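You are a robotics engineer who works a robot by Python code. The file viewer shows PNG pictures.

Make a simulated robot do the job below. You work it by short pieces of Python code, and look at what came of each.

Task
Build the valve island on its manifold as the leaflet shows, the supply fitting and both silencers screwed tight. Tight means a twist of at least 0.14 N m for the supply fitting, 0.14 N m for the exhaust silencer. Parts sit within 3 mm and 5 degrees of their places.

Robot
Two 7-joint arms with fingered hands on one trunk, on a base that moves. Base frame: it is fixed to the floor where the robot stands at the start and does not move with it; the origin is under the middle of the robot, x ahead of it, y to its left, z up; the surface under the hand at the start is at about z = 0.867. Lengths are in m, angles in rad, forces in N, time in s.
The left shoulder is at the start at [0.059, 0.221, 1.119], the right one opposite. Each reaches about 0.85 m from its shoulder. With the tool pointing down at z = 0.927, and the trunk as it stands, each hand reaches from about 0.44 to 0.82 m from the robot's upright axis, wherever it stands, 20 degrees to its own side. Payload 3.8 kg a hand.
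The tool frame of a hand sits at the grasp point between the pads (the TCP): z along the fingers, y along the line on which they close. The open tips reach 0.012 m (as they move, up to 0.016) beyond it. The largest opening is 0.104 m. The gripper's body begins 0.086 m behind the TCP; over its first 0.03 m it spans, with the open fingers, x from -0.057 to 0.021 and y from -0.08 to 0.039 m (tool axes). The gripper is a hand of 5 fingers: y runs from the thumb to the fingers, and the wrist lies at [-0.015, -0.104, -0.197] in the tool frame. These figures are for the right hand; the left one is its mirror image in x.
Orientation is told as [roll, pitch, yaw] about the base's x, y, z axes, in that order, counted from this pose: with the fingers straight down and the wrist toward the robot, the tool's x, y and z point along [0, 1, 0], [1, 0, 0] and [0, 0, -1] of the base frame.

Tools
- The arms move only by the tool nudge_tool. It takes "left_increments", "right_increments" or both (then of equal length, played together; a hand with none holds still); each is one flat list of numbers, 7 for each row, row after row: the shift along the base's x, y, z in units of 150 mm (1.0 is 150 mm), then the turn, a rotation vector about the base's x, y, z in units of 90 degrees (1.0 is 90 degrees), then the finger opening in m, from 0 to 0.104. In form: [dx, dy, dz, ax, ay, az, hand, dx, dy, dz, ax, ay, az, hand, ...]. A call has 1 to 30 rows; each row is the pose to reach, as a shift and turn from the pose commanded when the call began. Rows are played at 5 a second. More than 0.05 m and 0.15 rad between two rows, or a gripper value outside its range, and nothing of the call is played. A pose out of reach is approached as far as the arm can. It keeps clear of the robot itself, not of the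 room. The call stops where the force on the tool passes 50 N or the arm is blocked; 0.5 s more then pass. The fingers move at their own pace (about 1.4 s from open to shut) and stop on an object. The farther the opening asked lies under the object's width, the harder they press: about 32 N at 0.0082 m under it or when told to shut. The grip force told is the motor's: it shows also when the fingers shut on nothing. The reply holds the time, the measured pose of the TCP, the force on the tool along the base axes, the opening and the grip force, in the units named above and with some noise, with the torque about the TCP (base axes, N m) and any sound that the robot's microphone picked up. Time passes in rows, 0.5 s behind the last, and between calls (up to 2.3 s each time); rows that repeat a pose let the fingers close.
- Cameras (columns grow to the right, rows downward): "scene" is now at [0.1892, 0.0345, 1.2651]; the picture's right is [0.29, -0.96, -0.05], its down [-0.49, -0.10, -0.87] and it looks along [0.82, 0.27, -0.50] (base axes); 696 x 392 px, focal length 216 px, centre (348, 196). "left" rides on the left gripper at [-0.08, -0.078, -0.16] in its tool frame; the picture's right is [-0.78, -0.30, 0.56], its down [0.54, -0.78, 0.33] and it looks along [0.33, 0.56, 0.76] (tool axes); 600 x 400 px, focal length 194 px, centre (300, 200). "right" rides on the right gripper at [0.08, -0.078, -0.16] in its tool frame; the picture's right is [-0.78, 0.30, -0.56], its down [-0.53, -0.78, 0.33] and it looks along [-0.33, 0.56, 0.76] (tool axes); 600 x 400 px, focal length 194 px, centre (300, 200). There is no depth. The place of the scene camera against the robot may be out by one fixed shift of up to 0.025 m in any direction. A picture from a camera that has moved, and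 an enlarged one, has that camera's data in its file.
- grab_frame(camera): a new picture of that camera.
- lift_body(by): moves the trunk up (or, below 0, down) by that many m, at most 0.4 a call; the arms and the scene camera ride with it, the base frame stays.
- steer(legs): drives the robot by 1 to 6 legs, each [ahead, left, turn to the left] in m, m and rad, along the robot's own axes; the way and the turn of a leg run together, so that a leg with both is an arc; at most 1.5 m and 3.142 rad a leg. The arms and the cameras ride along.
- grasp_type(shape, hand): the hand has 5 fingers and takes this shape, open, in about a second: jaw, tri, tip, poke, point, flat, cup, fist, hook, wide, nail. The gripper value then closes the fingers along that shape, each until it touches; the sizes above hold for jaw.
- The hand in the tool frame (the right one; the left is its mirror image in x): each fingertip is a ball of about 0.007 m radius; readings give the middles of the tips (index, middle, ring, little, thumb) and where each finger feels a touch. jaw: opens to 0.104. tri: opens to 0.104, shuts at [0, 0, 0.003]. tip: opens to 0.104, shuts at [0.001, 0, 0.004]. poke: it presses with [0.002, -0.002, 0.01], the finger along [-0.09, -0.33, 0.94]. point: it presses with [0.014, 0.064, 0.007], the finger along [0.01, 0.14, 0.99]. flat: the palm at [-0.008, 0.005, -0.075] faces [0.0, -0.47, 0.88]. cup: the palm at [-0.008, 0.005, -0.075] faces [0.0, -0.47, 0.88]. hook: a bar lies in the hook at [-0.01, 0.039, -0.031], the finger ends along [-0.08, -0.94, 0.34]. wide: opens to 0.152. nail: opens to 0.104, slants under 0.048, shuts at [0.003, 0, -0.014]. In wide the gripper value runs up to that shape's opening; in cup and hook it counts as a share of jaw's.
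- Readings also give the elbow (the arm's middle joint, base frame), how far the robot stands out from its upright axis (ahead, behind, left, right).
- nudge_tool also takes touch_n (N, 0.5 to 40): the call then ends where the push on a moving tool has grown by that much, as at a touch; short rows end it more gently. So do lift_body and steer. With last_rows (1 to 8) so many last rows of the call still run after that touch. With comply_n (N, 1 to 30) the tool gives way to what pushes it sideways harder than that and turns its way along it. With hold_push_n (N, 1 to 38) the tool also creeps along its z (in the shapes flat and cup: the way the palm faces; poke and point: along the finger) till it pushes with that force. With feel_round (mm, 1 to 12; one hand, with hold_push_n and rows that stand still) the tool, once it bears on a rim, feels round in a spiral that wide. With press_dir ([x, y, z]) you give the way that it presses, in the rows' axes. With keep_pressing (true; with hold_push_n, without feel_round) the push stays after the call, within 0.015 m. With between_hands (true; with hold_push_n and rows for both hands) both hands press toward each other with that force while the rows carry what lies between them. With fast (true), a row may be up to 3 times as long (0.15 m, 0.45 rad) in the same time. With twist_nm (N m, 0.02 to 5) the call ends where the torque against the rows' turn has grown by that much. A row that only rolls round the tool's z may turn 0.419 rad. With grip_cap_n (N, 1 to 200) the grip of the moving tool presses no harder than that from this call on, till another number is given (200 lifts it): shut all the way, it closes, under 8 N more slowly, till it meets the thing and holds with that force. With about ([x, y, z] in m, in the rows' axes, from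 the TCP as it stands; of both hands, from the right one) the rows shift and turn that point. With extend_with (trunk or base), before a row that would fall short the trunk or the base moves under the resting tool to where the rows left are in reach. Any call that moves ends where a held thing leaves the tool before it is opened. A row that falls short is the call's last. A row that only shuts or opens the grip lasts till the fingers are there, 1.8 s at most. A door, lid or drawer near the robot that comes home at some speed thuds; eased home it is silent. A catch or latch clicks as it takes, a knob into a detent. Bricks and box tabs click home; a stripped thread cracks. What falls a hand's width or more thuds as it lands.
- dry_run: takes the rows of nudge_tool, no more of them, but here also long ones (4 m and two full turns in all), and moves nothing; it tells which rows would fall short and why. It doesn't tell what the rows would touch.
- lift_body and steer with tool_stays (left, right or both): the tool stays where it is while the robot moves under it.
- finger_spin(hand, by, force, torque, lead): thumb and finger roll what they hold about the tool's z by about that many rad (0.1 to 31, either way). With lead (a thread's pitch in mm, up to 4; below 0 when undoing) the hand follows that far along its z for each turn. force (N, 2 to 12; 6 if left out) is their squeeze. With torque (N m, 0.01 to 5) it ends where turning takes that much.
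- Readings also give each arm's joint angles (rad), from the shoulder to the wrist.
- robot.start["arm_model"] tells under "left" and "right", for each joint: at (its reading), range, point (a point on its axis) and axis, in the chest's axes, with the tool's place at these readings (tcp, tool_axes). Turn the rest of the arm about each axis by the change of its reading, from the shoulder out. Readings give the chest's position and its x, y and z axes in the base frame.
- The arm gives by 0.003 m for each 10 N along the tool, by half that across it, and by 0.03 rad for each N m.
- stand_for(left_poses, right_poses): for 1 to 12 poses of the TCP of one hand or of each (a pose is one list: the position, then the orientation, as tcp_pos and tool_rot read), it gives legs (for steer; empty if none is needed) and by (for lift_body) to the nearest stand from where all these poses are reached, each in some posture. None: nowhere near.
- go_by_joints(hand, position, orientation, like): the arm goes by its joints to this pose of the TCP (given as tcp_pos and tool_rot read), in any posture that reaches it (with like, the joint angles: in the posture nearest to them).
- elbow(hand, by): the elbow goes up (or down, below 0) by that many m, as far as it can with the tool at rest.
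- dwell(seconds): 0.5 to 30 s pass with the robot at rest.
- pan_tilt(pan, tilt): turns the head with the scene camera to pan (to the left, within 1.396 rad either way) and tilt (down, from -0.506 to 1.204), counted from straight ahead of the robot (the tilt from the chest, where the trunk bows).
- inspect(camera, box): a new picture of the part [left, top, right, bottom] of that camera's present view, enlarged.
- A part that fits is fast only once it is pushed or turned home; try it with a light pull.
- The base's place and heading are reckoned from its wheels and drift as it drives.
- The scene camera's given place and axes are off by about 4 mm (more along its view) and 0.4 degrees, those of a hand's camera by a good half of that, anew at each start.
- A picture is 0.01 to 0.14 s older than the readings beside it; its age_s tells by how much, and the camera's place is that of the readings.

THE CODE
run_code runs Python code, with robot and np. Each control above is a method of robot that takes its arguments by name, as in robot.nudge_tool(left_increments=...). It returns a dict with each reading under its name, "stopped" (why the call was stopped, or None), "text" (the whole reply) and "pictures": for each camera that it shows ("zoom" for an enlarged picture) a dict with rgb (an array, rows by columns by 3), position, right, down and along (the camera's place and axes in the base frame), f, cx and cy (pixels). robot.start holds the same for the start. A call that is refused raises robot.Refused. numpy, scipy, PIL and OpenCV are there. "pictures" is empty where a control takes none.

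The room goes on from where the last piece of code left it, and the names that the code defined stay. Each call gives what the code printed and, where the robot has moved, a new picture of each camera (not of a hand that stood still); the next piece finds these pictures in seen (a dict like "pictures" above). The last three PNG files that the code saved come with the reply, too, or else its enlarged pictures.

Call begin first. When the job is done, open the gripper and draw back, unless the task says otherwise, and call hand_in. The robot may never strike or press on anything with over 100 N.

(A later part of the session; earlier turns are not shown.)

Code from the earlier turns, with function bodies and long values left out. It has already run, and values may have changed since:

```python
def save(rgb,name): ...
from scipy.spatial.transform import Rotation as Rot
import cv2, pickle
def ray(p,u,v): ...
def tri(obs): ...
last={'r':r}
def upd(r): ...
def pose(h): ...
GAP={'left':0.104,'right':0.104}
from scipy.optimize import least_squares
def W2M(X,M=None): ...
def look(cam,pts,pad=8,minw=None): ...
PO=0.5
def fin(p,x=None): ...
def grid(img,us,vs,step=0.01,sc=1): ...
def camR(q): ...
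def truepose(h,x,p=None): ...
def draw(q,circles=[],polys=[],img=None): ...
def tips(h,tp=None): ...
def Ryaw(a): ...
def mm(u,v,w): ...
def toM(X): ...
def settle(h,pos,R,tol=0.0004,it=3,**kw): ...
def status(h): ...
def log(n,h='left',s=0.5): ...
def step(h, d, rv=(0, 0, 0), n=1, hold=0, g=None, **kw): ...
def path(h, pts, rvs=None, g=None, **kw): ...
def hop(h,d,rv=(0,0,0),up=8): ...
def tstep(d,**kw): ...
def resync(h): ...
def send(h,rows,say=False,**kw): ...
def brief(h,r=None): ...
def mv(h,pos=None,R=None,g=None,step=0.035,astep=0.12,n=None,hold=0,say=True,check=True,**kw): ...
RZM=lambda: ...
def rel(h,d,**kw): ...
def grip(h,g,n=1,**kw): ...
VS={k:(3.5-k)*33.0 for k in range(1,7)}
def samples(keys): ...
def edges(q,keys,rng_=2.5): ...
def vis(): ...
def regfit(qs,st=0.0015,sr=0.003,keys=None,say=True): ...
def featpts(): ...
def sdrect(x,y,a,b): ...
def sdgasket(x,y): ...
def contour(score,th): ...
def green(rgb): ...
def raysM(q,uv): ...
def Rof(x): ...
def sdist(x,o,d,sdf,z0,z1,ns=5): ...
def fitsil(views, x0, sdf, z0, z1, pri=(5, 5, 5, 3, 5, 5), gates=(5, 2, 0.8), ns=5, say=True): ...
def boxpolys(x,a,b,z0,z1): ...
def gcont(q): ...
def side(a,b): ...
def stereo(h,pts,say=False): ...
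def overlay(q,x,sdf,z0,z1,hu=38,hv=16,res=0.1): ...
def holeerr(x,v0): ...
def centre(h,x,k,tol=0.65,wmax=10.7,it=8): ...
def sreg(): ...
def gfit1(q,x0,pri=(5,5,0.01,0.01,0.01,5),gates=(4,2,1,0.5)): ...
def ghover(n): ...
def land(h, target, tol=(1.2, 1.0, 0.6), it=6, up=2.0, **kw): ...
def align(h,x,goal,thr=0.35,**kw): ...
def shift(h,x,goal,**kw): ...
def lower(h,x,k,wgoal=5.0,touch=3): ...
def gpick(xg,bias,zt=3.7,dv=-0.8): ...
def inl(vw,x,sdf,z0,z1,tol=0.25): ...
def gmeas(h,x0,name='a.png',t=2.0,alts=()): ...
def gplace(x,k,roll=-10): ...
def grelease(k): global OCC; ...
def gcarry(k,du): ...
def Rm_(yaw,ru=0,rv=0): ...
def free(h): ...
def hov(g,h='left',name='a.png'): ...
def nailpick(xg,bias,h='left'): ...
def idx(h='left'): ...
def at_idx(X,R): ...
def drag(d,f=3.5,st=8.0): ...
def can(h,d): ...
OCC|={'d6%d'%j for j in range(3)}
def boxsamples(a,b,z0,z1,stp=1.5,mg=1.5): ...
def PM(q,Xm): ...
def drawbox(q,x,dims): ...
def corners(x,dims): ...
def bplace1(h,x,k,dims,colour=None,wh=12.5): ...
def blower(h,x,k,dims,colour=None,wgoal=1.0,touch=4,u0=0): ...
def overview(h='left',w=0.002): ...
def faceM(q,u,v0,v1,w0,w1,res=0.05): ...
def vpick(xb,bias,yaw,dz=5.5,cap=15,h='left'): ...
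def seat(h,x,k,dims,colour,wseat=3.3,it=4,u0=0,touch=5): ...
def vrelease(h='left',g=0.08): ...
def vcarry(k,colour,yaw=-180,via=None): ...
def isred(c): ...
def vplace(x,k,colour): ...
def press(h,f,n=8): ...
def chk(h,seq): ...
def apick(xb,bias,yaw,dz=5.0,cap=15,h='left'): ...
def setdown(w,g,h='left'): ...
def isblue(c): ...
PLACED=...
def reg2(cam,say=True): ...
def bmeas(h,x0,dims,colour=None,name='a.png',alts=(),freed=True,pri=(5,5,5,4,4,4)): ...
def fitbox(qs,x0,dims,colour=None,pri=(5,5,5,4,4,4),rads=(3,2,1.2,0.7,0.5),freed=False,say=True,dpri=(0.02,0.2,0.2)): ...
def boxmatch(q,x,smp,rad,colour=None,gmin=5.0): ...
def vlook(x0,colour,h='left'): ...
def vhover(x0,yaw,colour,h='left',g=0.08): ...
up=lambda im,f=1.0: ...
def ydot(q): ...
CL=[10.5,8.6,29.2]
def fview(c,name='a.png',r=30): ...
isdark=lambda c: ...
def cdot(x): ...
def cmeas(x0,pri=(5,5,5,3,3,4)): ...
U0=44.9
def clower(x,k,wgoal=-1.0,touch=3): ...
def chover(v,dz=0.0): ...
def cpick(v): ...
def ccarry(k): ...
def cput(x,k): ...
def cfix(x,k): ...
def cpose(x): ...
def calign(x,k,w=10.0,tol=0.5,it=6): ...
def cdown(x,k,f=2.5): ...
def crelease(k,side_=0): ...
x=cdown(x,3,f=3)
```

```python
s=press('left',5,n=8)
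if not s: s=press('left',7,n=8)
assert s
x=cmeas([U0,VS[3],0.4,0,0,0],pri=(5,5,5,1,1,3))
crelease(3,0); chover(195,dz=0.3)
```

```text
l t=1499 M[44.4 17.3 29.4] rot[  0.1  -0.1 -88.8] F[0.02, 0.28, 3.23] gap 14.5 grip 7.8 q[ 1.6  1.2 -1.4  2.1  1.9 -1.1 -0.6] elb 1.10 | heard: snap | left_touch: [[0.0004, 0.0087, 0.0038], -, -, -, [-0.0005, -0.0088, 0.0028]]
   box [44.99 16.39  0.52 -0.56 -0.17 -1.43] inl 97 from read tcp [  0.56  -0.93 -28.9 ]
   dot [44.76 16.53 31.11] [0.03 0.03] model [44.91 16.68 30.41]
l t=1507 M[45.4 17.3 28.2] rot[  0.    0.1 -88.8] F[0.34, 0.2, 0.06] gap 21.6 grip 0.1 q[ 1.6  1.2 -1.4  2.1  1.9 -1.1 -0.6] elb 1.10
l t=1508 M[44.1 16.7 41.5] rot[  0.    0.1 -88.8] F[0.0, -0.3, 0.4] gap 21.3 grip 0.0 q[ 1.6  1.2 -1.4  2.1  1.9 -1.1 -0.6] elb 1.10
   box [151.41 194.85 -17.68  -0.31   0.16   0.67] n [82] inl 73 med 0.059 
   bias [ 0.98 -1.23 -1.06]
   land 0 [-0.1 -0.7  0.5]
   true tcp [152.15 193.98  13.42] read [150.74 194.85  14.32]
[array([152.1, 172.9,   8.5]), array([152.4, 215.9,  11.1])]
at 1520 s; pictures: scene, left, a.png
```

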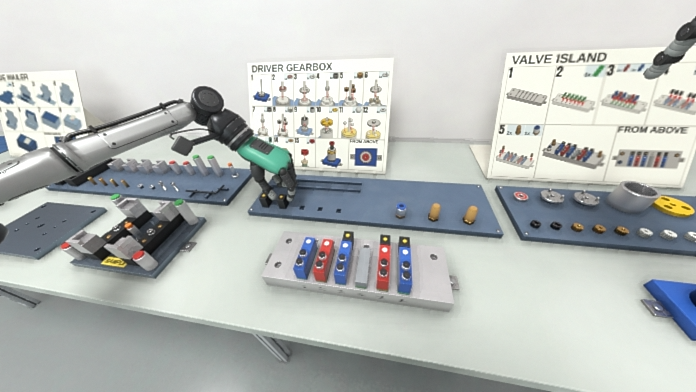

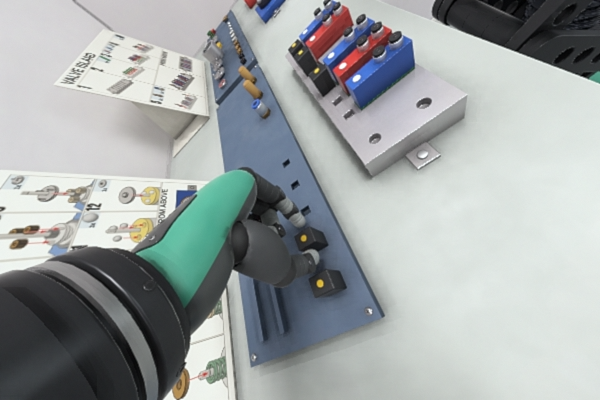

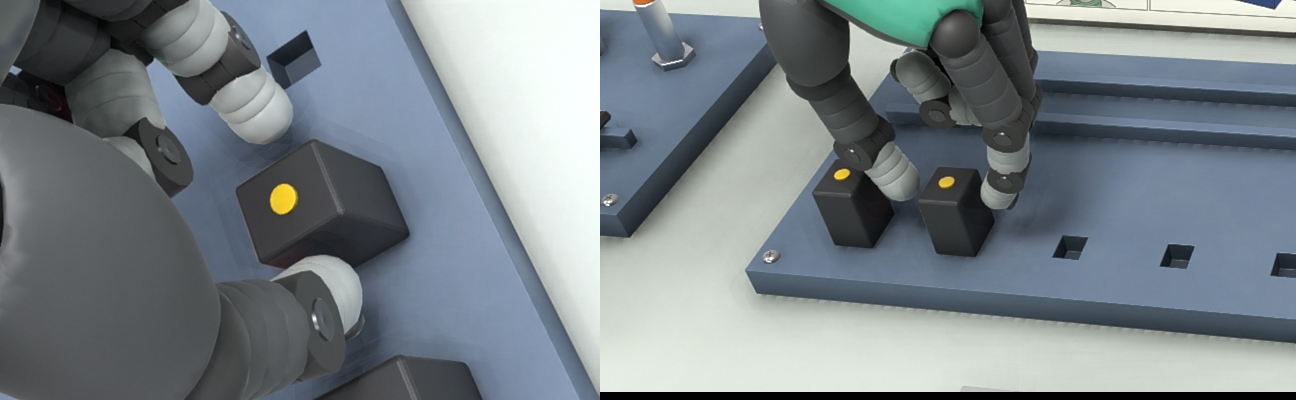

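```python
tgt=pose('left')[0]+RZM()@np.array([0,0.5,-1.2])/1000
land('left',tgt,tol=(1.2,1.2,0.5),touch_n=3)
cpick(195); x=ccarry(2)
shift('left',cpose(x),[U0+0.2,VS[2],11],step=0.003,hold=1,say=False)
x=cmeas([U0,VS[2],11,0,0,0],pri=(5,5,5,1,1,3)); x=calign(x,2,tol=0.6); x=cdown(x,2,f=3)
```

```text
land 4 [-0.6 -0.6  0.3]
l t=1528 M[150.1 194.6  13.3] rot[ -0.1   0.4 -90.2] F[0.07, 0.09, 0.05] gap 13.6 grip 8.4 q[ 1.5  1.2 -1.3  1.5  2.1 -1.4 -1.2] elb 1.10 | left_touch: [[-0.0013, 0.0091, 0.0042], -, -, -, [0.0002, -0.0091, 0.0024]]
l t=1531 M[152.  194.8  66.2] rot[ -0.1   0.4 -90.2] F[0.9, -0.3, -0.9] gap 13.5 grip 8.8 q[ 1.6  1.2 -1.3  1.5  2.1 -1.4 -1.2] elb 1.11 | left_touch: [[-0.0014, 0.0094, 0.0046], -, -, -, [-0.0005, -0.0096, 0.0025]]
l t=1534 M[51.2 48.8 55.5] rot[  0.    0.  -89.3] F[0.4, -1.2, -0.2] gap 13.5 grip 8.2 q[ 1.6  1.2 -1.3  2.1  2.  -1.2 -0.7] elb 1.11 | left_touch: [[-0.0008, 0.0097, 0.0043], -, -, -, [0.0002, -0.0083, 0.003]]
   box [50.82 49.7  25.64  0.47  1.15  3.66] inl 117 from read tcp [ -0.45   0.69 -29.88]
   dot [51.2  49.73 56.29] [0.03 0.03] model [51.43 49.49 55.54]
   dot [51.2  49.73 56.29] [0.03 0.03] model [51.43 49.49 55.54]
   box [47.88 48.08 11.67 -0.16  0.65  1.9 ] inl 100 from read tcp [  0.58   0.17 -30.25]
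   dot [47.95 48.41 42.37] [0.02 0.02] model [48.22 48.18 41.56]
   dot [47.95 48.41 42.37] [0.02 0.02] model [48.22 48.18 41.56]
   box [43.31 48.75  9.77  1.15  0.64 -0.48] inl 93 from read tcp [ -0.79   0.64 -30.45]
   dot [43.37 48.08 40.42] [0. 0.] model [43.64 48.15 39.66]
   dot [43.37 48.08 40.42] [0. 0.] model [43.64 48.15 39.66]
   box [46.54 49.57  9.45 -1.02  0.62  0.21] inl 91 from read tcp [  0.72  -0.94 -30.57]
   dot [46.66 50.13 40.08] [0. 0.] model [46.86 50.11 39.34]
   dot [46.66 50.13 40.08] [0. 0.] model [46.86 50.11 39.34]
   box [45.41 50.42 10.42  1.47  0.68  0.18] inl 99 from read tcp [ -0.32   0.6  -31.4 ]
   dot [45.58 49.58 41.03] [0.03 0.03] model [45.77 49.65 40.31]
   dot [45.58 49.58 41.03] [0.03 0.03] model [45.77 49.65 40.31]
   box [44.91 48.53  9.69  0.98  0.31  3.82] inl 105 from read tcp [  0.27   0.18 -30.83]
   dot [44.83 48.13 40.39] [0.02 0.02] model [45.11 48.03 39.58]
   dot [44.83 48.13 40.39] [0.02 0.02] model [45.11 48.03 39.58]
   box [45.82 49.07  9.16  1.12  0.17  2.24] inl 111 from read tcp [  0.56   0.6  -31.66]
   dot [45.57 48.67 39.97] [0.01 0.01] model [45.93 48.49 39.05]
   dot [45.57 48.67 39.97] [0.01 0.01] model [45.93 48.49 39.05]
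   aligned 5 [45.46 49.25  9.37  1.12  0.17  2.24]
l t=1580 M[44.1 49.7 34.4] rot[  0.    0.  -89.3] F[0.15, 0.18, -0.21] gap 13.1 grip 8.1 q[ 1.6  1.3 -1.4  2.1  1.9 -1.1 -0.7] elb 1.11 | left_touch: [[-0.0008, 0.0085, 0.0037], -, -, -, [0.0001, -0.009, 0.0029]]
   box [45.21 49.26  2.84  0.27  1.56 -3.83] inl 95 from read tcp [  0.9   -0.44 -31.38]
   dot [45.92 48.64 33.33] [0. 0.] model [46.02 49.06 32.73]
at 1583 s; pictures: scene, left, a.png
```

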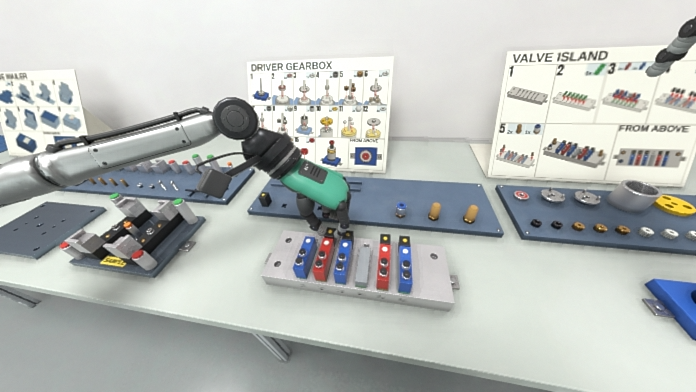

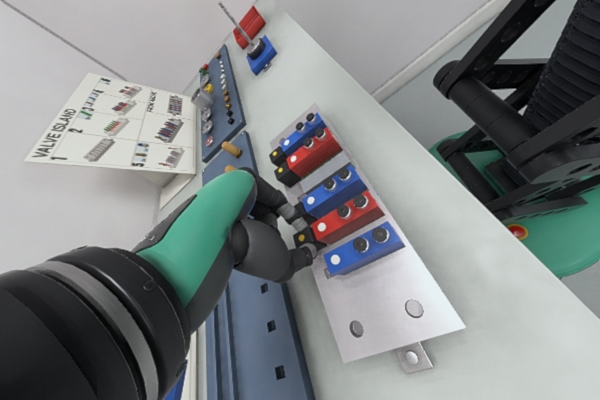

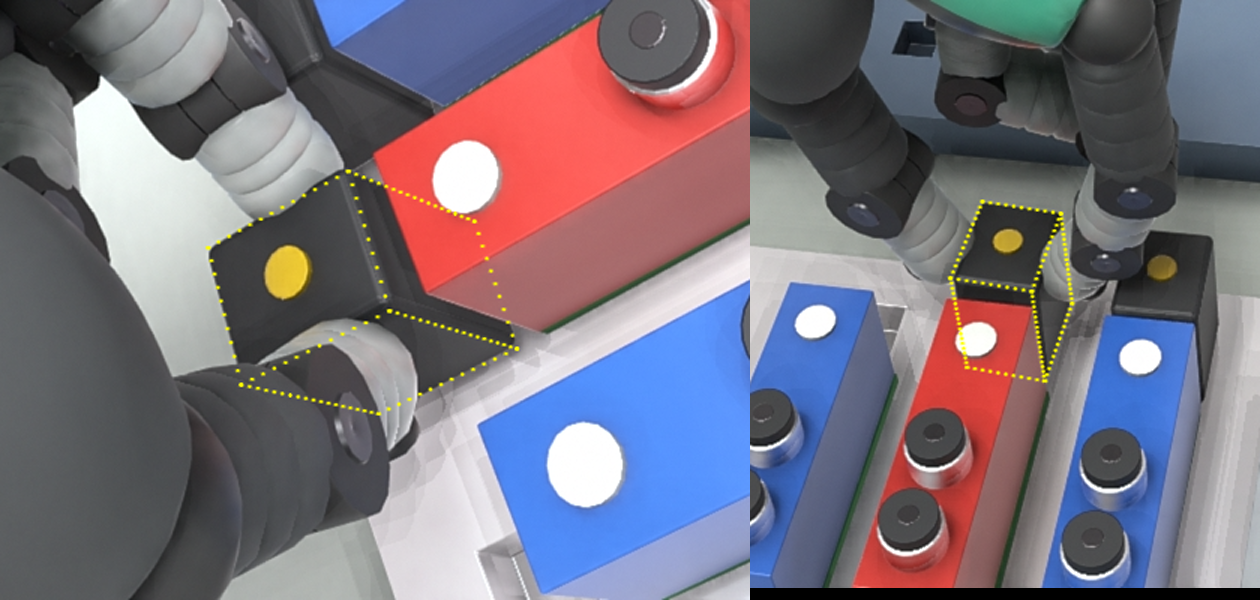

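```python
s=press('left',5,n=8)
if not s: s=press('left',7,n=8)
assert s
x=cmeas([U0,VS[2],0.4,0,0,0],pri=(5,5,5,1,1,3))
crelease(2,+1); chover(240,dz=-0.2)
```

```text
l t=1587 M[43.2 47.3 29.2] rot[  0.1  -0.1 -89.3] F[-0.82, 0.68, 3.42] gap 15.1 grip 8.3 q[ 1.6  1.3 -1.4  2.1  1.9 -1.1 -0.7] elb 1.10 | heard: snap | left_touch: [[-0.0012, 0.01, 0.0028], -, -, -, [0.0003, -0.0104, 0.003]]
   box [44.98 49.46  0.41 -0.58  0.02 -1.53] inl 101 from read tcp [  1.78   2.14 -28.91]
   dot [44.82 49.56 31.01] [0. 0.] model [45.   49.76 30.3 ]
l t=1596 M[45.5 50.4 30.4] rot[  0.1  -0.1 -89.2] F[0.0, 2.76, 2.88] gap 21.2 grip 0.1 q[ 1.5  1.3 -1.4  2.1  1.9 -1.1 -0.7] elb 1.11 | left_touch: [[-0.0004, 0.0211, 0.0009], -, -, -, -]
l t=1597 M[43.8 51.6 41.4] rot[  0.    0.1 -89.2] F[0.2, 0.6, 0.4] gap 21.9 grip 0.0 q[ 1.6  1.3 -1.3  2.1  1.9 -1.1 -0.7] elb 1.10
   box [151.26 239.62 -17.77  -0.32   0.19   0.35] n [82] inl 71 med 0.082 
   bias [ 0.58 -1.11 -2.24]
   land 3 [-0.7 -0.6  0.4]
   true tcp [151.7  238.37  10.85] read [150.36 241.06  12.72]
[array([150.5, 217.4,   6.8]), array([151.2, 260.1,   7.5])]
at 1612 s; pictures: scene, left, a.png
```

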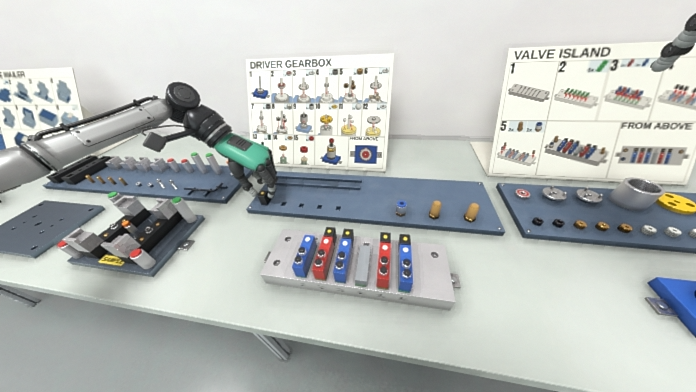

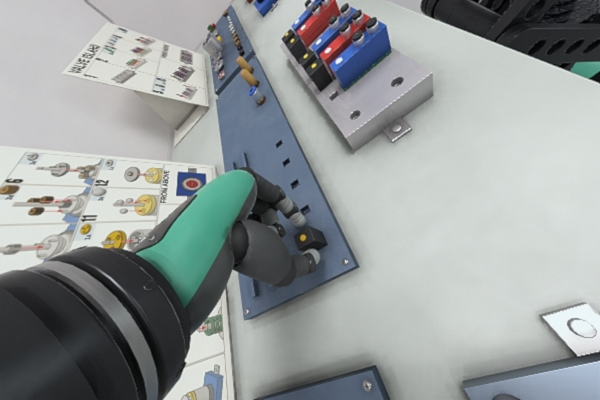

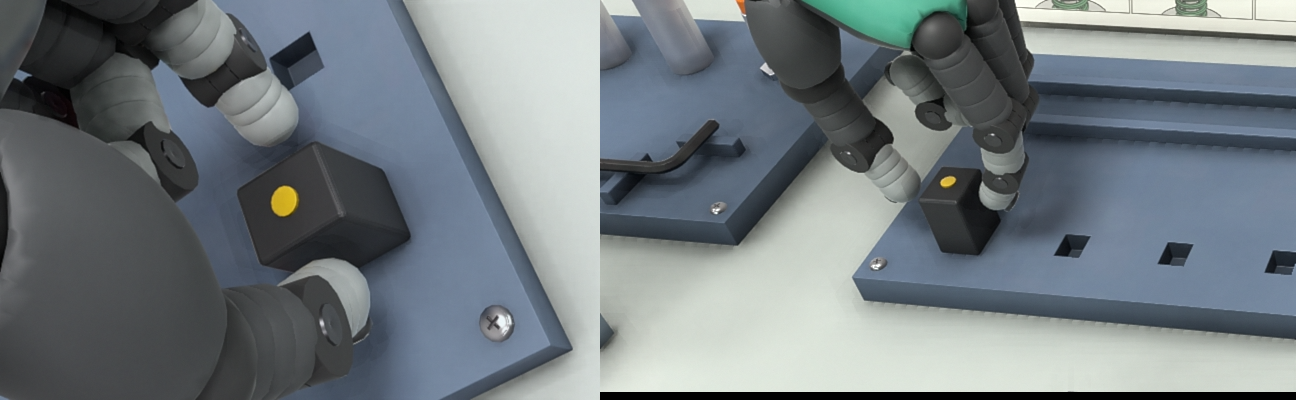

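```python
tgt=pose('left')[0]+RZM()@np.array([0.5,1.0,1.1])/1000
land('left',tgt,tol=(1.2,1.2,0.5),touch_n=3)
cpick(240); x=ccarry(1)
shift('left',cpose(x),[U0+0.2,VS[1],11],step=0.003,hold=1,say=False)
x=cmeas([U0,VS[1],11,0,0,0],pri=(5,5,5,1,1,3)); x=calign(x,1,tol=0.65); x=cdown(x,1,f=3)
```

```text
land 1 [0.9 0.2 0.2]
l t=1617 M[151.7 242.1  13.8] rot[ -0.1   0.4 -89.7] F[0.22, -0.5, -0.06] gap 15.2 grip 8.1 q[ 1.5  1.3 -1.3  1.5  2.1 -1.4 -1.3] elb 1.10 | left_touch: [[-0.0013, 0.0091, 0.0044], -, -, -, [-0.0004, -0.0089, 0.0024]]
l t=1621 M[151.7 239.8  66.1] rot[ -0.1   0.4 -89.7] F[0.2, -0.2, -1.2] gap 15.2 grip 7.8 q[ 1.6  1.3 -1.3  1.4  2.1 -1.5 -1.2] elb 1.11 | left_touch: [[-0.001, 0.0091, 0.0041], -, -, -, [0.0004, -0.0093, 0.0029]]
l t=1625 M[51.4 84.6 52.7] rot[  0.1   0.1 -89.2] F[0.2, 0.5, -0.9] gap 15.2 grip 7.9 q[ 1.6  1.3 -1.3  2.1  2.  -1.2 -0.8] elb 1.11 | left_touch: [[-0.0014, 0.0088, 0.0038], -, -, -, [-0.0005, -0.0091, 0.0031]]
   box [50.63 83.45 22.59 -0.88  0.16  0.9 ] inl 131 from read tcp [ -0.64  -1.25 -30.13]
   dot [50.68 83.95 52.99] [0.01 0.01] model [50.7  83.91 52.49]
   dot [50.68 83.95 52.99] [0.01 0.01] model [50.7  83.91 52.49]
   box [45.36 83.34  9.79 -0.51  0.17 -0.79] inl 103 from read tcp [ -0.56  -0.53 -31.03]
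   dot [45.23 83.57 40.52] [0.02 0.02] model [45.46 83.6  39.69]
   dot [45.23 83.57 40.52] [0.02 0.02] model [45.46 83.6  39.69]
   box [45.98 82.03 10.15 -0.75  0.03  1.88] inl 97 from read tcp [  0.43   0.33 -30.47]
   dot [45.82 82.58 40.75] [0.09 0.09] model [45.98 82.43 40.04]
   dot [45.82 82.58 40.75] [0.09 0.09] model [45.98 82.43 40.04]
   box [45.28 83.38 10.08 -0.32  0.07 -0.7 ] inl 102 from read tcp [ -1.05  -0.54 -31.04]
   dot [45.02 83.61 40.87] [0.04 0.04] model [45.32 83.55 39.98]
   dot [45.02 83.61 40.87] [0.04 0.04] model [45.32 83.55 39.98]
   box [44.79 81.81  9.45 -0.76 -0.1   1.86] inl 90 from read tcp [ -0.    -0.28 -31.07]
   dot [44.52 82.4  40.08] [0.03 0.03] model [44.72 82.2  39.34]
   dot [44.52 82.4  40.08] [0.03 0.03] model [44.72 82.2  39.34]
   aligned 3 [44.58 82.    9.48 -0.76 -0.1   1.86]
l t=1658 M[45.3 83.6 33.7] rot[  0.    0.1 -89.2] F[-0.04, 0.08, -0.07] gap 15.2 grip 8.0 q[ 1.5  1.4 -1.3  2.1  2.  -1.1 -0.8] elb 1.11 | left_touch: [[-0.0013, 0.0098, 0.0034], -, -, -, [0.0005, -0.0087, 0.003]]
   box [42.52 82.37  2.86  0.97  4.38  0.03] inl 86 from read tcp [ -2.57  -1.3  -30.66]
   dot [44.22 81.77 32.99] [0.07 0.07] model [44.81 81.86 32.66]
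at 1662 s; pictures: scene, left, a.png
```

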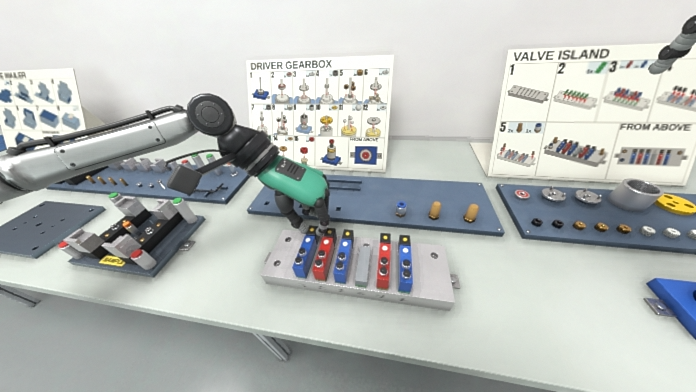

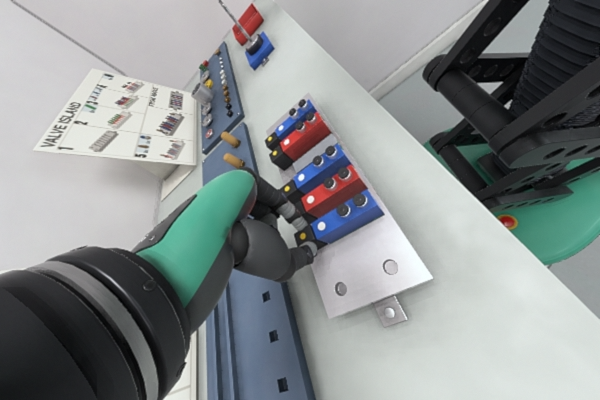

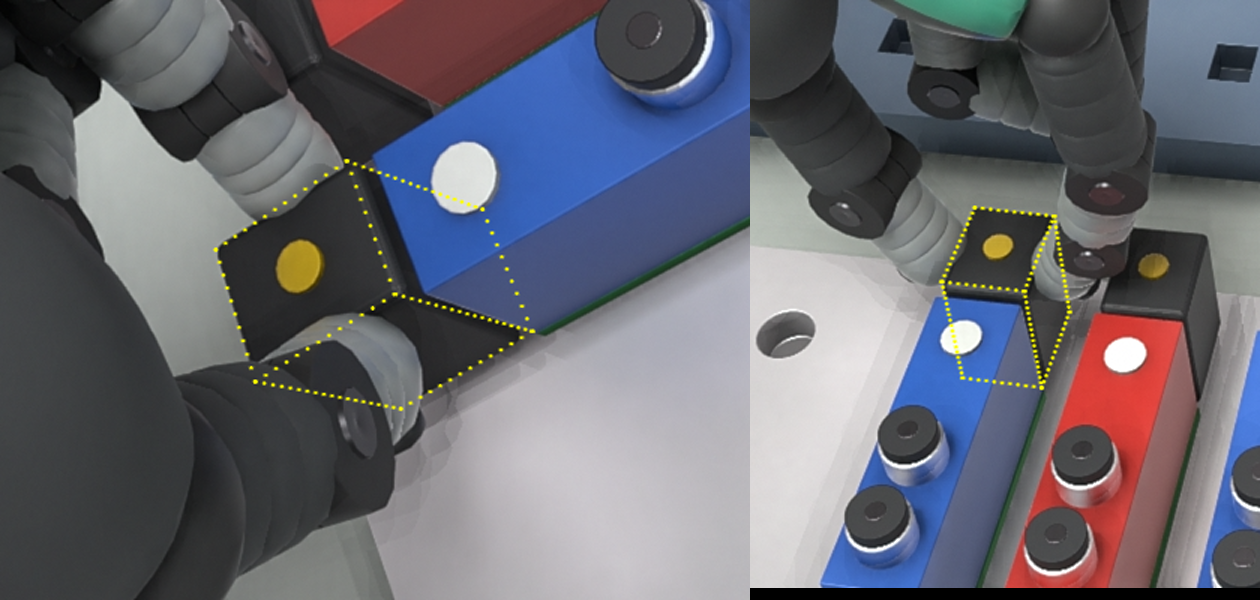

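```python
s=press('left',5,n=8)
if not s: s=press('left',7,n=8)
assert s
x=cmeas([U0,VS[1],0.4,0,0,0],pri=(5,5,5,1,1,3))
crelease(1,+1)
mv('left',mm(150,-110,85),R=Ryaw(-90),g=0.04,step=0.03)
```

```text
l t=1666 M[44.7 83.6 30.4] rot[  0.3   0.1 -89.1] F[0.49, 0.94, 3.64] gap 14.9 grip 8.2 q[ 1.5  1.4 -1.3  2.1  2.  -1.1 -0.8] elb 1.10 | heard: snap | left_touch: [[-0.0004, 0.0101, 0.0041], -, -, -, [0.0001, -0.0088, 0.0019]]
   box [42.73 82.54  0.86 -0.    0.24  0.72] inl 91 from read tcp [ -1.95  -1.08 -29.56]
   dot [44.8  82.49 31.04] [0.04 0.04] model [42.86 82.54 30.76]
l t=1674 M[45.3 83.6 30.8] rot[  0.2   0.1 -89.1] F[1.46, 1.43, 0.81] gap 22.0 grip 0.1 q[ 1.5  1.4 -1.3  2.1  2.  -1.1 -0.8] elb 1.11 | left_touch: [[-0.0009, 0.0201, 0.0015], -, -, -, -]
l t=1675 M[44.4 84.2 41.1] rot[  0.1   0.1 -89.2] F[0.5, 0.1, -0.3] gap 24.0 grip 0.0 q[ 1.6  1.4 -1.3  2.1  2.  -1.2 -0.8] elb 1.11
l t=1678 M[ 149.4 -109.    83.7] rot[ -0.5   0.5 -89.8] F[-0.5, -0.2, 0.0] gap 41.1 grip 0.1 q[ 1.7  0.6 -1.4  1.5  1.9 -1.2 -0.6] elb 1.11
at 1679 s; pictures: scene, left, a.png
```

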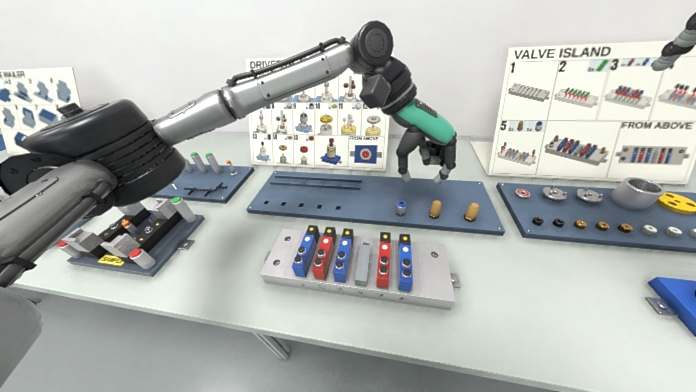

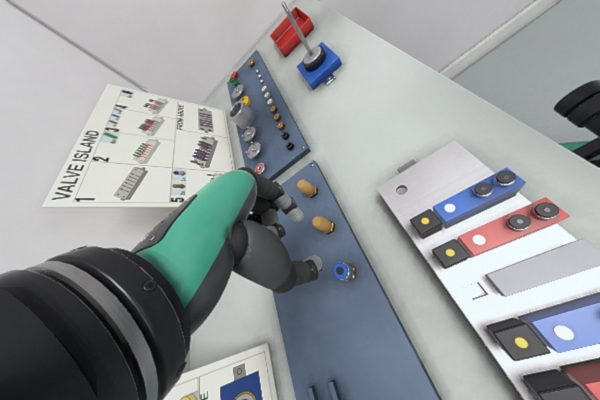

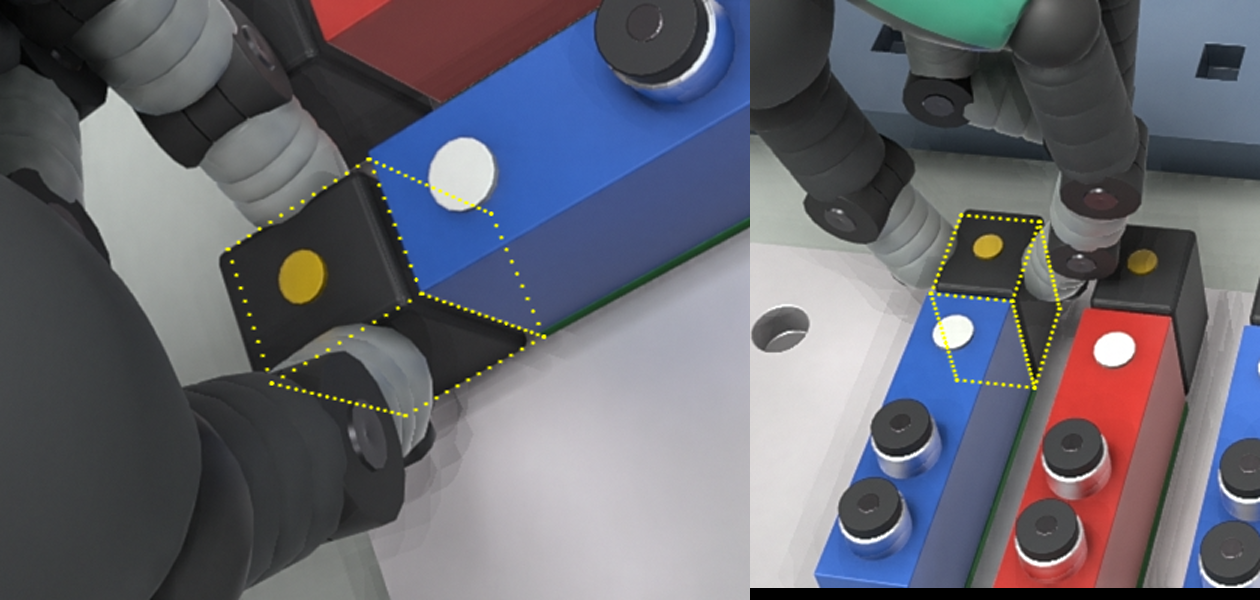

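```python
upd(robot.dwell(seconds=0.5)); xl=reg2('left'); xs=reg2('scene')
ims=[];FQ={}
for nm,v in (('S',-80),('A',-150),('B',-220)):
    pts=corners([151.5,v,-18,0,0,0],[12,12,40])
    a=fin(look('left',pts,pad=2),xl); b=fin(look('scene',pts,pad=2),xs); FQ[nm]=(a,b)
    ims.append(side(a['rgb'][:,100:500],b['rgb'][:,220:480]))
u2=lambda im:cv2.resize(im,None,fx=2,fy=2,interpolation=cv2.INTER_CUBIC)
save(u2(ims[0]),'a.png'); save(u2(ims[1]),'b.png'); save(u2(ims[2]),'c.png')
```

```text
reg left 443 inl 332 med 0.155 x [-2.47  0.83  3.82] [-0.01  0.96 -0.49]
   reg scene 696 inl 581 med 0.107 x [-0.08 -1.11  0.08] [-0.16  0.01  0.03]
at 1685 s; pictures: scene, a.png, b.png, c.png
```

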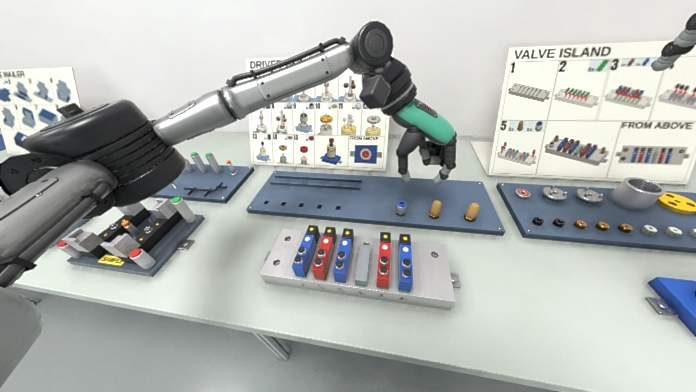

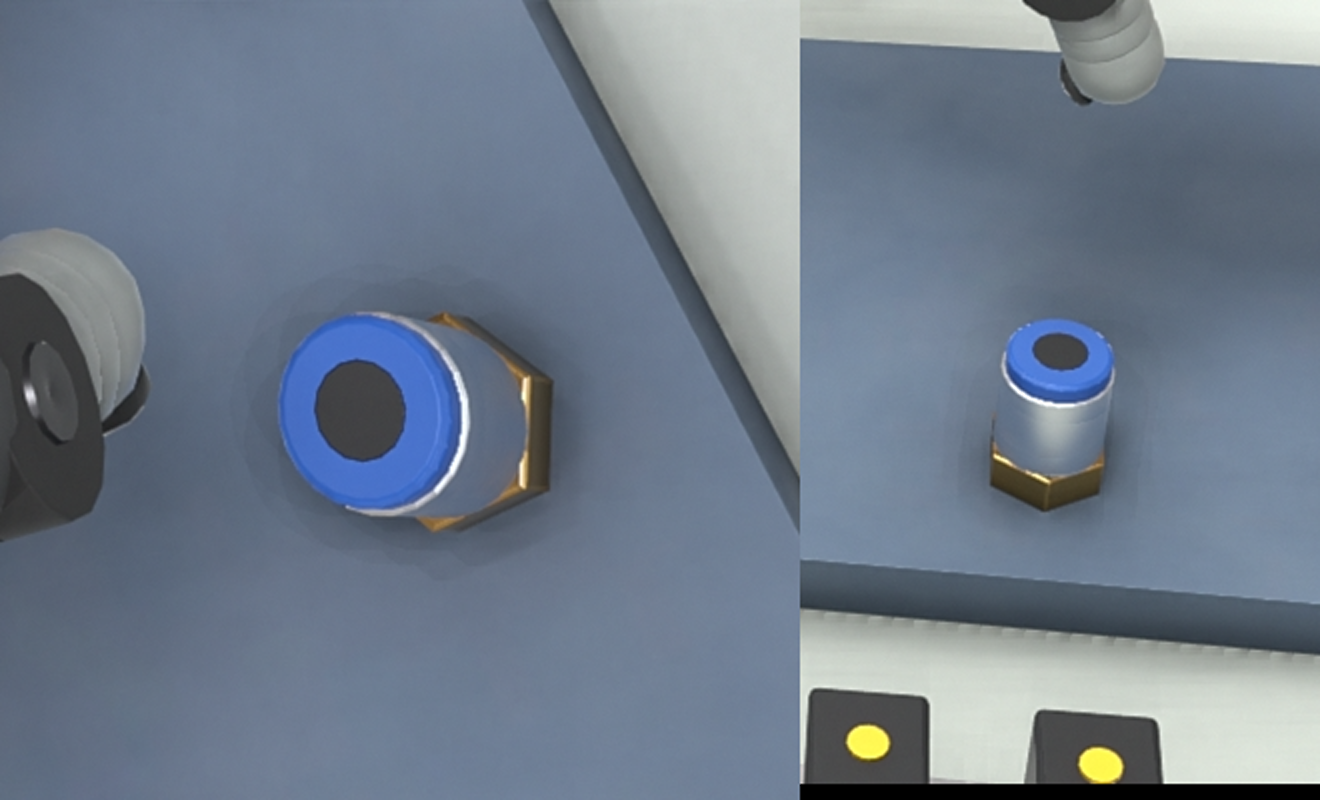

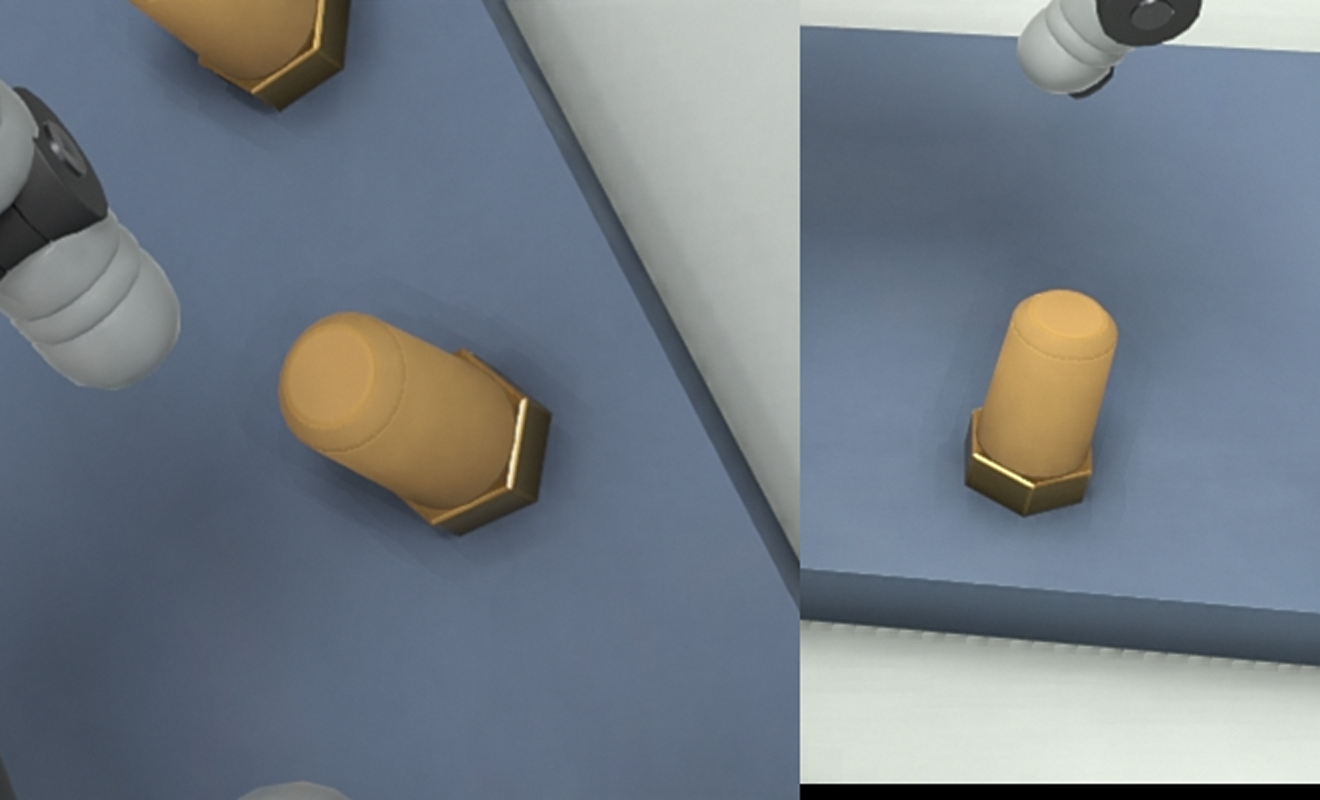

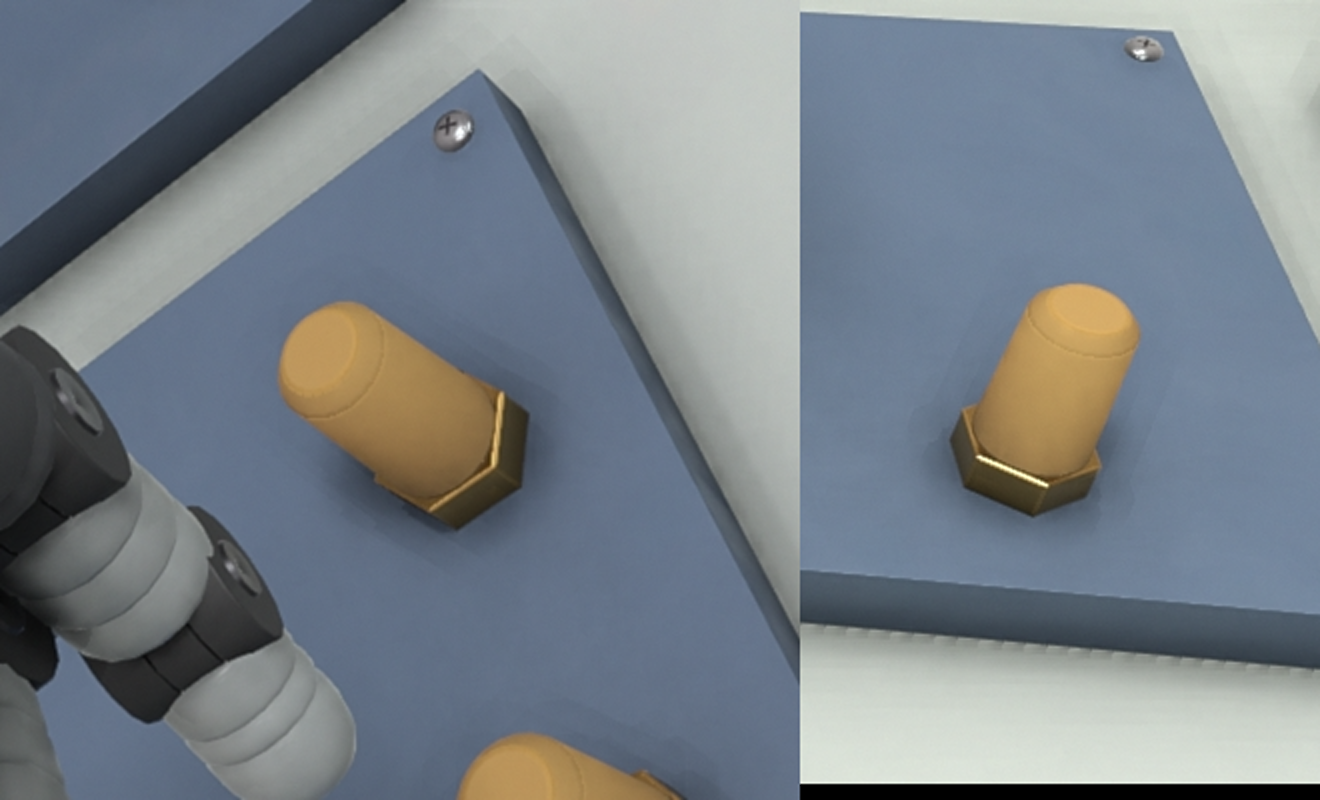

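```python
def onw(q,px,py,w):
    o,d=ray(q,px+PO,py+PO); o=toM(o); d=RZM().T@d; return o+d*(w-o[2])/d[2]
def onu(q,px,py,u):
    o,d=ray(q,px+PO,py+PO); o=toM(o); d=RZM().T@d; return o+d*(u-o[0])/d[0]
S=lambda x,y:((x-800+0.5)/2-0.5+220,(y+0.5)/2-0.5); Lf=lambda x,y:((x+0.5)/2-0.5+100,(y+0.5)/2-0.5)
for nm,cs,tops,hx in (('S',[(991,485),(1047,510),(1099,492)],((360,410),(1060,352)),(1048,481)),('A',[(965,486),(1026,516),(1086,499)],((331,374),(1066,315)),(1032,485)),('B',[(963,487),(1033,516),(1091,497)],((321,354),(1087,308)),(1047,485))):
    a,b=FQ[nm]; P=np.array([onw(b,*S(*c),-17.6) for c in cs]); c=P[0]+P[2]-P[1]
    print(nm,np.round(P,1).tolist(),'centre',np.round(c,1),'R',np.round(np.linalg.norm(P-c,axis=1),2),'hex top',np.round(onu(b,*S(*hx),P[1][0]),1))
    X,e=tri([(a,*(np.array(Lf(*tops[0]))+PO)),(b,*(np.array(S(*tops[1]))+PO))]); print('  top',np.round(toM(X),2),np.round(e*1000,2),np.round(onu(b,*S(*tops[1]),c[0]),1))
b=FQ['S'][1]; print([np.round(onu(b,*S(*p),151.6),1) for p in ((1006,358),(1114,362),(1002,372),(1113,378),(997,440),(1105,445))])
b=FQ['A'][1]; print([np.round(onu(b,*S(*p),151.6),1) for p in ((1011,325),(1118,335),(978,435),(1094,448),(1028,313),(1103,318))])
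```

```text
S [[145.4, -70.4, -17.6], [140.2, -80.5, -17.6], [145.8, -90.0, -17.6]] centre [151.  -79.8 -17.6] R [11.   10.87 11.4 ] hex top [140.2 -79.9  -9.9]
  top [150.42 -79.67  12.68] [0.24 0.24] [151.  -80.   12.2]
A [[145.9, -138.9, -17.6], [139.8, -148.6, -17.6], [145.1, -159.4, -17.6]] centre [ 151.3 -149.7  -17.6] R [12.   11.5  11.47] hex top [ 139.8 -148.1   -9.6]
  top [ 150.23 -148.4    21.16] [0.46 0.46] [ 151.3 -149.1   20.5]
B [[145.4, -209.8, -17.6], [139.8, -219.8, -17.6], [145.4, -230.4, -17.6]] centre [ 151.  -220.4  -17.6] R [11.98 11.18 11.48] hex top [ 139.8 -219.7   -9.7]
  top [ 151.04 -218.67   20.32] [1.1 1.1] [ 151.  -219.3   21.3]
[array([151.6, -70.7,   9.2]), array([151.6, -89.6,  10.2]), array([151.6, -70.3,   5.7]), array([151.6, -89.9,   6.2]), array([151.6, -70.9, -11.9]), array([151.6, -90.4, -11. ])]
[array([ 151.6, -140.9,   17. ]), array([ 151.6, -158.4,   16.5]), array([ 151.6, -140.4,  -10.2]), array([ 151.6, -160.3,  -11.2]), array([ 151.6, -143.1,   20.1]), array([ 151.6, -155.2,   20.1])]
at 1685 s; pictures: none, as the robot has not moved
```

```python
isor=lambda c: c[0]>1.25*c[2] and c[0]>c[1]*1.03 and c[0]>35
def revsamples(q,x,mod,stp=1.2):
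    R=Rof(x); o=R.T@(W2M(q['position'])*1000-x[:3]); P_,T_,N1,N2=[],[],[],[]
    for (r0,z0),(r1,z1) in mod['segs']:
        n2=np.array([z1-z0,r0-r1]); L=np.linalg.norm(n2); n2/=L
        for t in np.linspace(0.1,0.9,max(2,int(L/stp))):
            r,z=r0+t*(r1-r0),z0+t*(z1-z0); rho=np.hypot(o[0],o[1]); c=(n2[0]*r-n2[1]*(o[2]-z))/(n2[0]*rho)
            if abs(c)>=1: continue
            for s in (-1,1):
                ph=np.arctan2(o[1],o[0])+s*np.arccos(c); p=np.array([r*np.cos(ph),r*np.sin(ph),z]); n=np.array([n2[0]*np.cos(ph),n2[0]*np.sin(ph),n2[1]]); vd=(o-p)/np.linalg.norm(o-p)
                P_.append(p);T_.append(np.cross(n,vd));N1.append(vd);N2.append(vd)
    for r,z,mode in mod['rings']:
        for ph in np.arange(0,2*np.pi,stp/r):
            e=np.array([np.cos(ph),np.sin(ph),0]); n={'all':np.array([0,0,1.]),'front':e,'back':-e}[mode]
            P_.append(r*e+[0,0,z]);T_.append([-e[1],e[0],0]);N1.append(n);N2.append(n)
    Rh,hh=mod['hex']
    for k in range(6):
        a0,a1=k*np.pi/3,(k+1)*np.pi/3; p0=Rh*np.array([np.cos(a0),np.sin(a0),0]); p1=Rh*np.array([np.cos(a1),np.sin(a1),0]); n=(p0+p1)/np.linalg.norm(p0+p1)
        for z in (0,hh):
            for t in np.linspace(0.15,0.85,6): P_.append(p0+t*(p1-p0)+[0,0,z]);T_.append((p1-p0)/Rh);N1.append(n);N2.append(n)
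    return tuple(np.array(z,float) for z in (P_,T_,N1,N2))
def fitrev(qs,x0,mod,pri=(5,5,5,3,3,30),rads=(3,2,1.2,0.7,0.5)):
    x0=np.array(x0,float); x=x0.copy()
    for rad in rads:
        sm=[revsamples(q,x,mod) for q in qs]; ms=[boxmatch(q,x,s_,rad,mod['col']) for q,s_ in zip(qs,sm)]; R0=Rof(x); xc=x.copy()
        def res(y):
            o=[]; Rf=Rof(y); Rn=Rf@Rot.from_euler('z',xc[5]-y[5],degrees=True).as_matrix()
            for q,m,s_ in zip(qs,ms,sm):
                i=m[:,0].astype(int); hx=(i>=len(s_[0])-72)[:,None]; X=y[:3]+np.where(hx,s_[0][i]@Rf.T,s_[0][i]@Rn.T)
                if len(m): o.append(((PM(q,X)-m[:,1:3])*m[:,3:5]).sum(1)/m[:,5])
            return np.r_[np.concatenate(o)/(rad/5),(y-x0)/np.array(pri)]
        def loss(z):
            rho=np.vstack([np.log1p(z),1/(1+z),-1/(1+z)**2]); rho[0,-6:]=z[-6:]; rho[1,-6:]=1; rho[2,-6:]=0; return rho
        s=least_squares(res,x,loss=loss); x=s.x
    rr=s.fun[:-6]*rad/5; return x,int((abs(rr)<0.2).sum())
def drawrev(q,x,mod,f=2):
    im=cv2.resize(np.asarray(q['rgb']),None,fx=f,fy=f,interpolation=cv2.INTER_CUBIC); P_,T_,N1,N2=revsamples(q,x,mod); R=Rof(x); X=x[:3]+P_@R.T; vd=W2M(q['position'])*1000-X
    ok=((N1@R.T)*vd).sum(1)>0
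    for u,v in (PM(q,X[ok])-PO+0.5)*f-0.5: cv2.circle(im,(int(u*16),int(v*16)),18,(0,255,0),-1,cv2.LINE_AA,4)
    return im
SIL=dict(segs=[((9.7,8),(8.5,34.5)),((8.5,34.5),(7.7,36.6)),((7.7,36.6),(5.8,38))],rings=[(5.8,38,'all'),(8.5,34.5,'front')],hex=(11.4,7.8),col=isor,H=38)
SUP=dict(segs=[((9.5,8),(9.5,25.5)),((9,26),(9,29.5))],rings=[(4.4,30.2,'all'),(8.8,29.8,'back'),(9.1,26,'front')],hex=(10.9,7.8),col=None,H=30)
ims=[]
for nm,v,mod in (('S',-80,SUP),('A',-150,SIL),('B',-220,SIL)):
    a,b=FQ[nm]; xr,n=fitrev([b],[151.5,v,-17.6,0,0,0],mod,pri=(3,3,0.1,0.1,0.1,10)); xr2,n2=fitrev([a],[151.5,v,-17.6,0,0,0],mod,pri=(3,3,0.1,0.1,0.1,10)); print(nm,np.round(xr,2),n,np.round(xr2,2),n2)
    ims.append(np.vstack([drawrev(b,xr,mod)[240:560,500:900],drawrev(a,xr2,mod)[250:570,400:800]]))
save(np.hstack(ims),'a.png')
```

```text
S [150.86 -80.35 -17.57  -0.09   0.07   1.93] 68 [150.77 -79.24 -17.6    0.05  -0.02   2.06] 74
A [ 151.8  -149.36  -17.59    0.14    0.01   -5.57] 68 [ 150.68 -148.79  -17.63    0.04    0.04   -3.97] 55
B [ 151.83 -219.84  -17.58    0.23   -0.02    0.34] 62 [ 150.71 -218.08  -17.64    0.08   -0.05   -0.06] 56
at 1685 s; pictures: a.png
```

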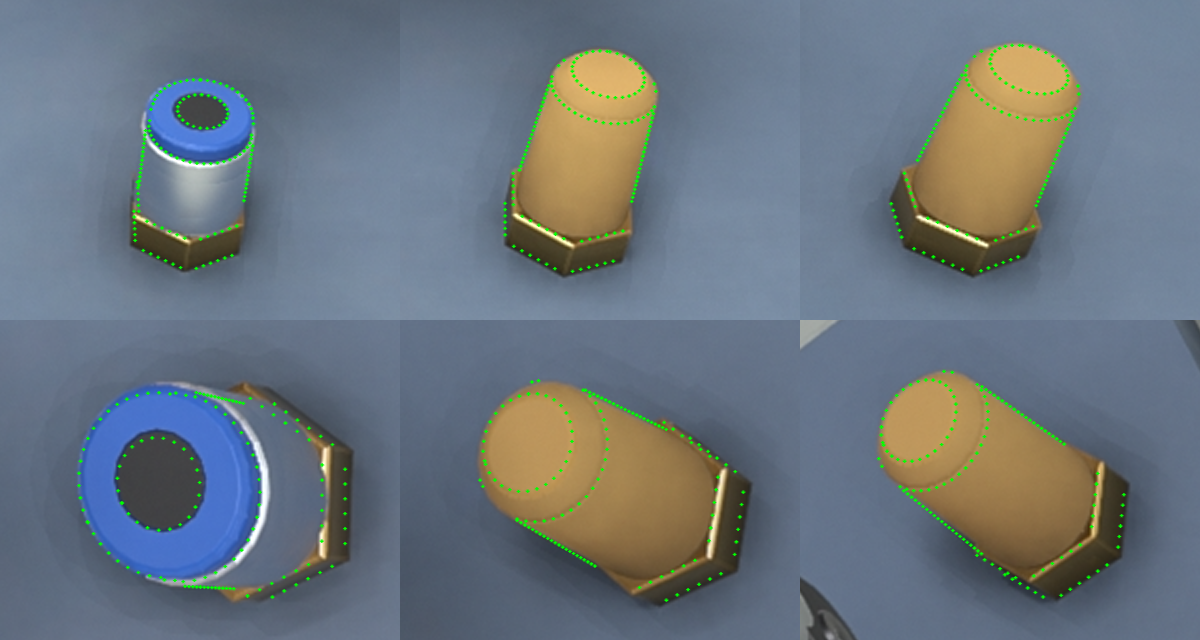

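```python
SIL['rings'][0]=(5.4,38,'all'); SIL['segs'][2]=((7.7,36.6),(5.4,38))
def rmeas(x0,mod,pri=(5,5,5,3,3,30),alts=((0,0,0,0,0,0),(0,0,0,0,0,30),(2,0,0,0,0,15),(-2,0,0,0,0,-15),(0,2,0,0,0,-15),(0,-2,0,0,0,15)),name='a.png',say=False):
    x0=np.array(x0,float); a,b,tp=stereo('left',corners(np.r_[x0[:2],x0[2]-8,0,0,0],[14,14,mod['H']+12]),say=say); best=None
    for d in alts:
        x,n=fitrev([a,b],x0+np.array(d,float),mod,pri=pri)
        if best is None or n>best[0]: best=(n,x)
    n,x=best; last['ab']=(a,b); last['tp']=tp
    save(side(drawrev(a,x,mod)[:,200:1000],drawrev(b,x,mod)[:,400:1000]),name)
    print('   part',np.round(x,2),'inl',n,'| true tcp',np.round(toM(tp[0]),1),'read',np.round(toM(pose('left')[0]),1),'tips',[np.round(toM(t),1).tolist() for t in tips('left',tp)]); return x
mv('left',mm(151.6,-149.7,60),g=0.032,step=0.02,say=False); mv('left',mm(151.6,-149.7,30),step=0.01,hold=1)
xr=rmeas([151.6,-149.7,-17.6,0,0,-5],SIL,pri=(3,3,0.5,0.3,0.3,10),say=True)
```

```text
l t=1690 M[ 152.8 -150.1   30.5] rot[ -0.5   0.2 -89.9] F[-0.8, 0.8, 0.6] gap 32.8 grip 0.0 q[ 1.6  0.5 -1.4  1.4  1.8 -1.1 -0.6] elb 1.09
   reg left 201 inl 124 med 0.14 x [-0.7  -0.3   0.26] [-0.16 -0.02 -0.  ]
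   reg scene 710 inl 583 med 0.112 x [-0.1  -0.98  0.08] [-0.15  0.01  0.01]
   part [ 152.36 -149.37  -17.69    0.72    0.6    -5.92] inl 160 | true tcp [ 153.6 -150.1   31. ] read [ 152.8 -150.    30.8] tips [[153.9, -173.6, 27.3], [153.3, -126.0, 28.2]]
at 1693 s; pictures: scene, left, a.png
```

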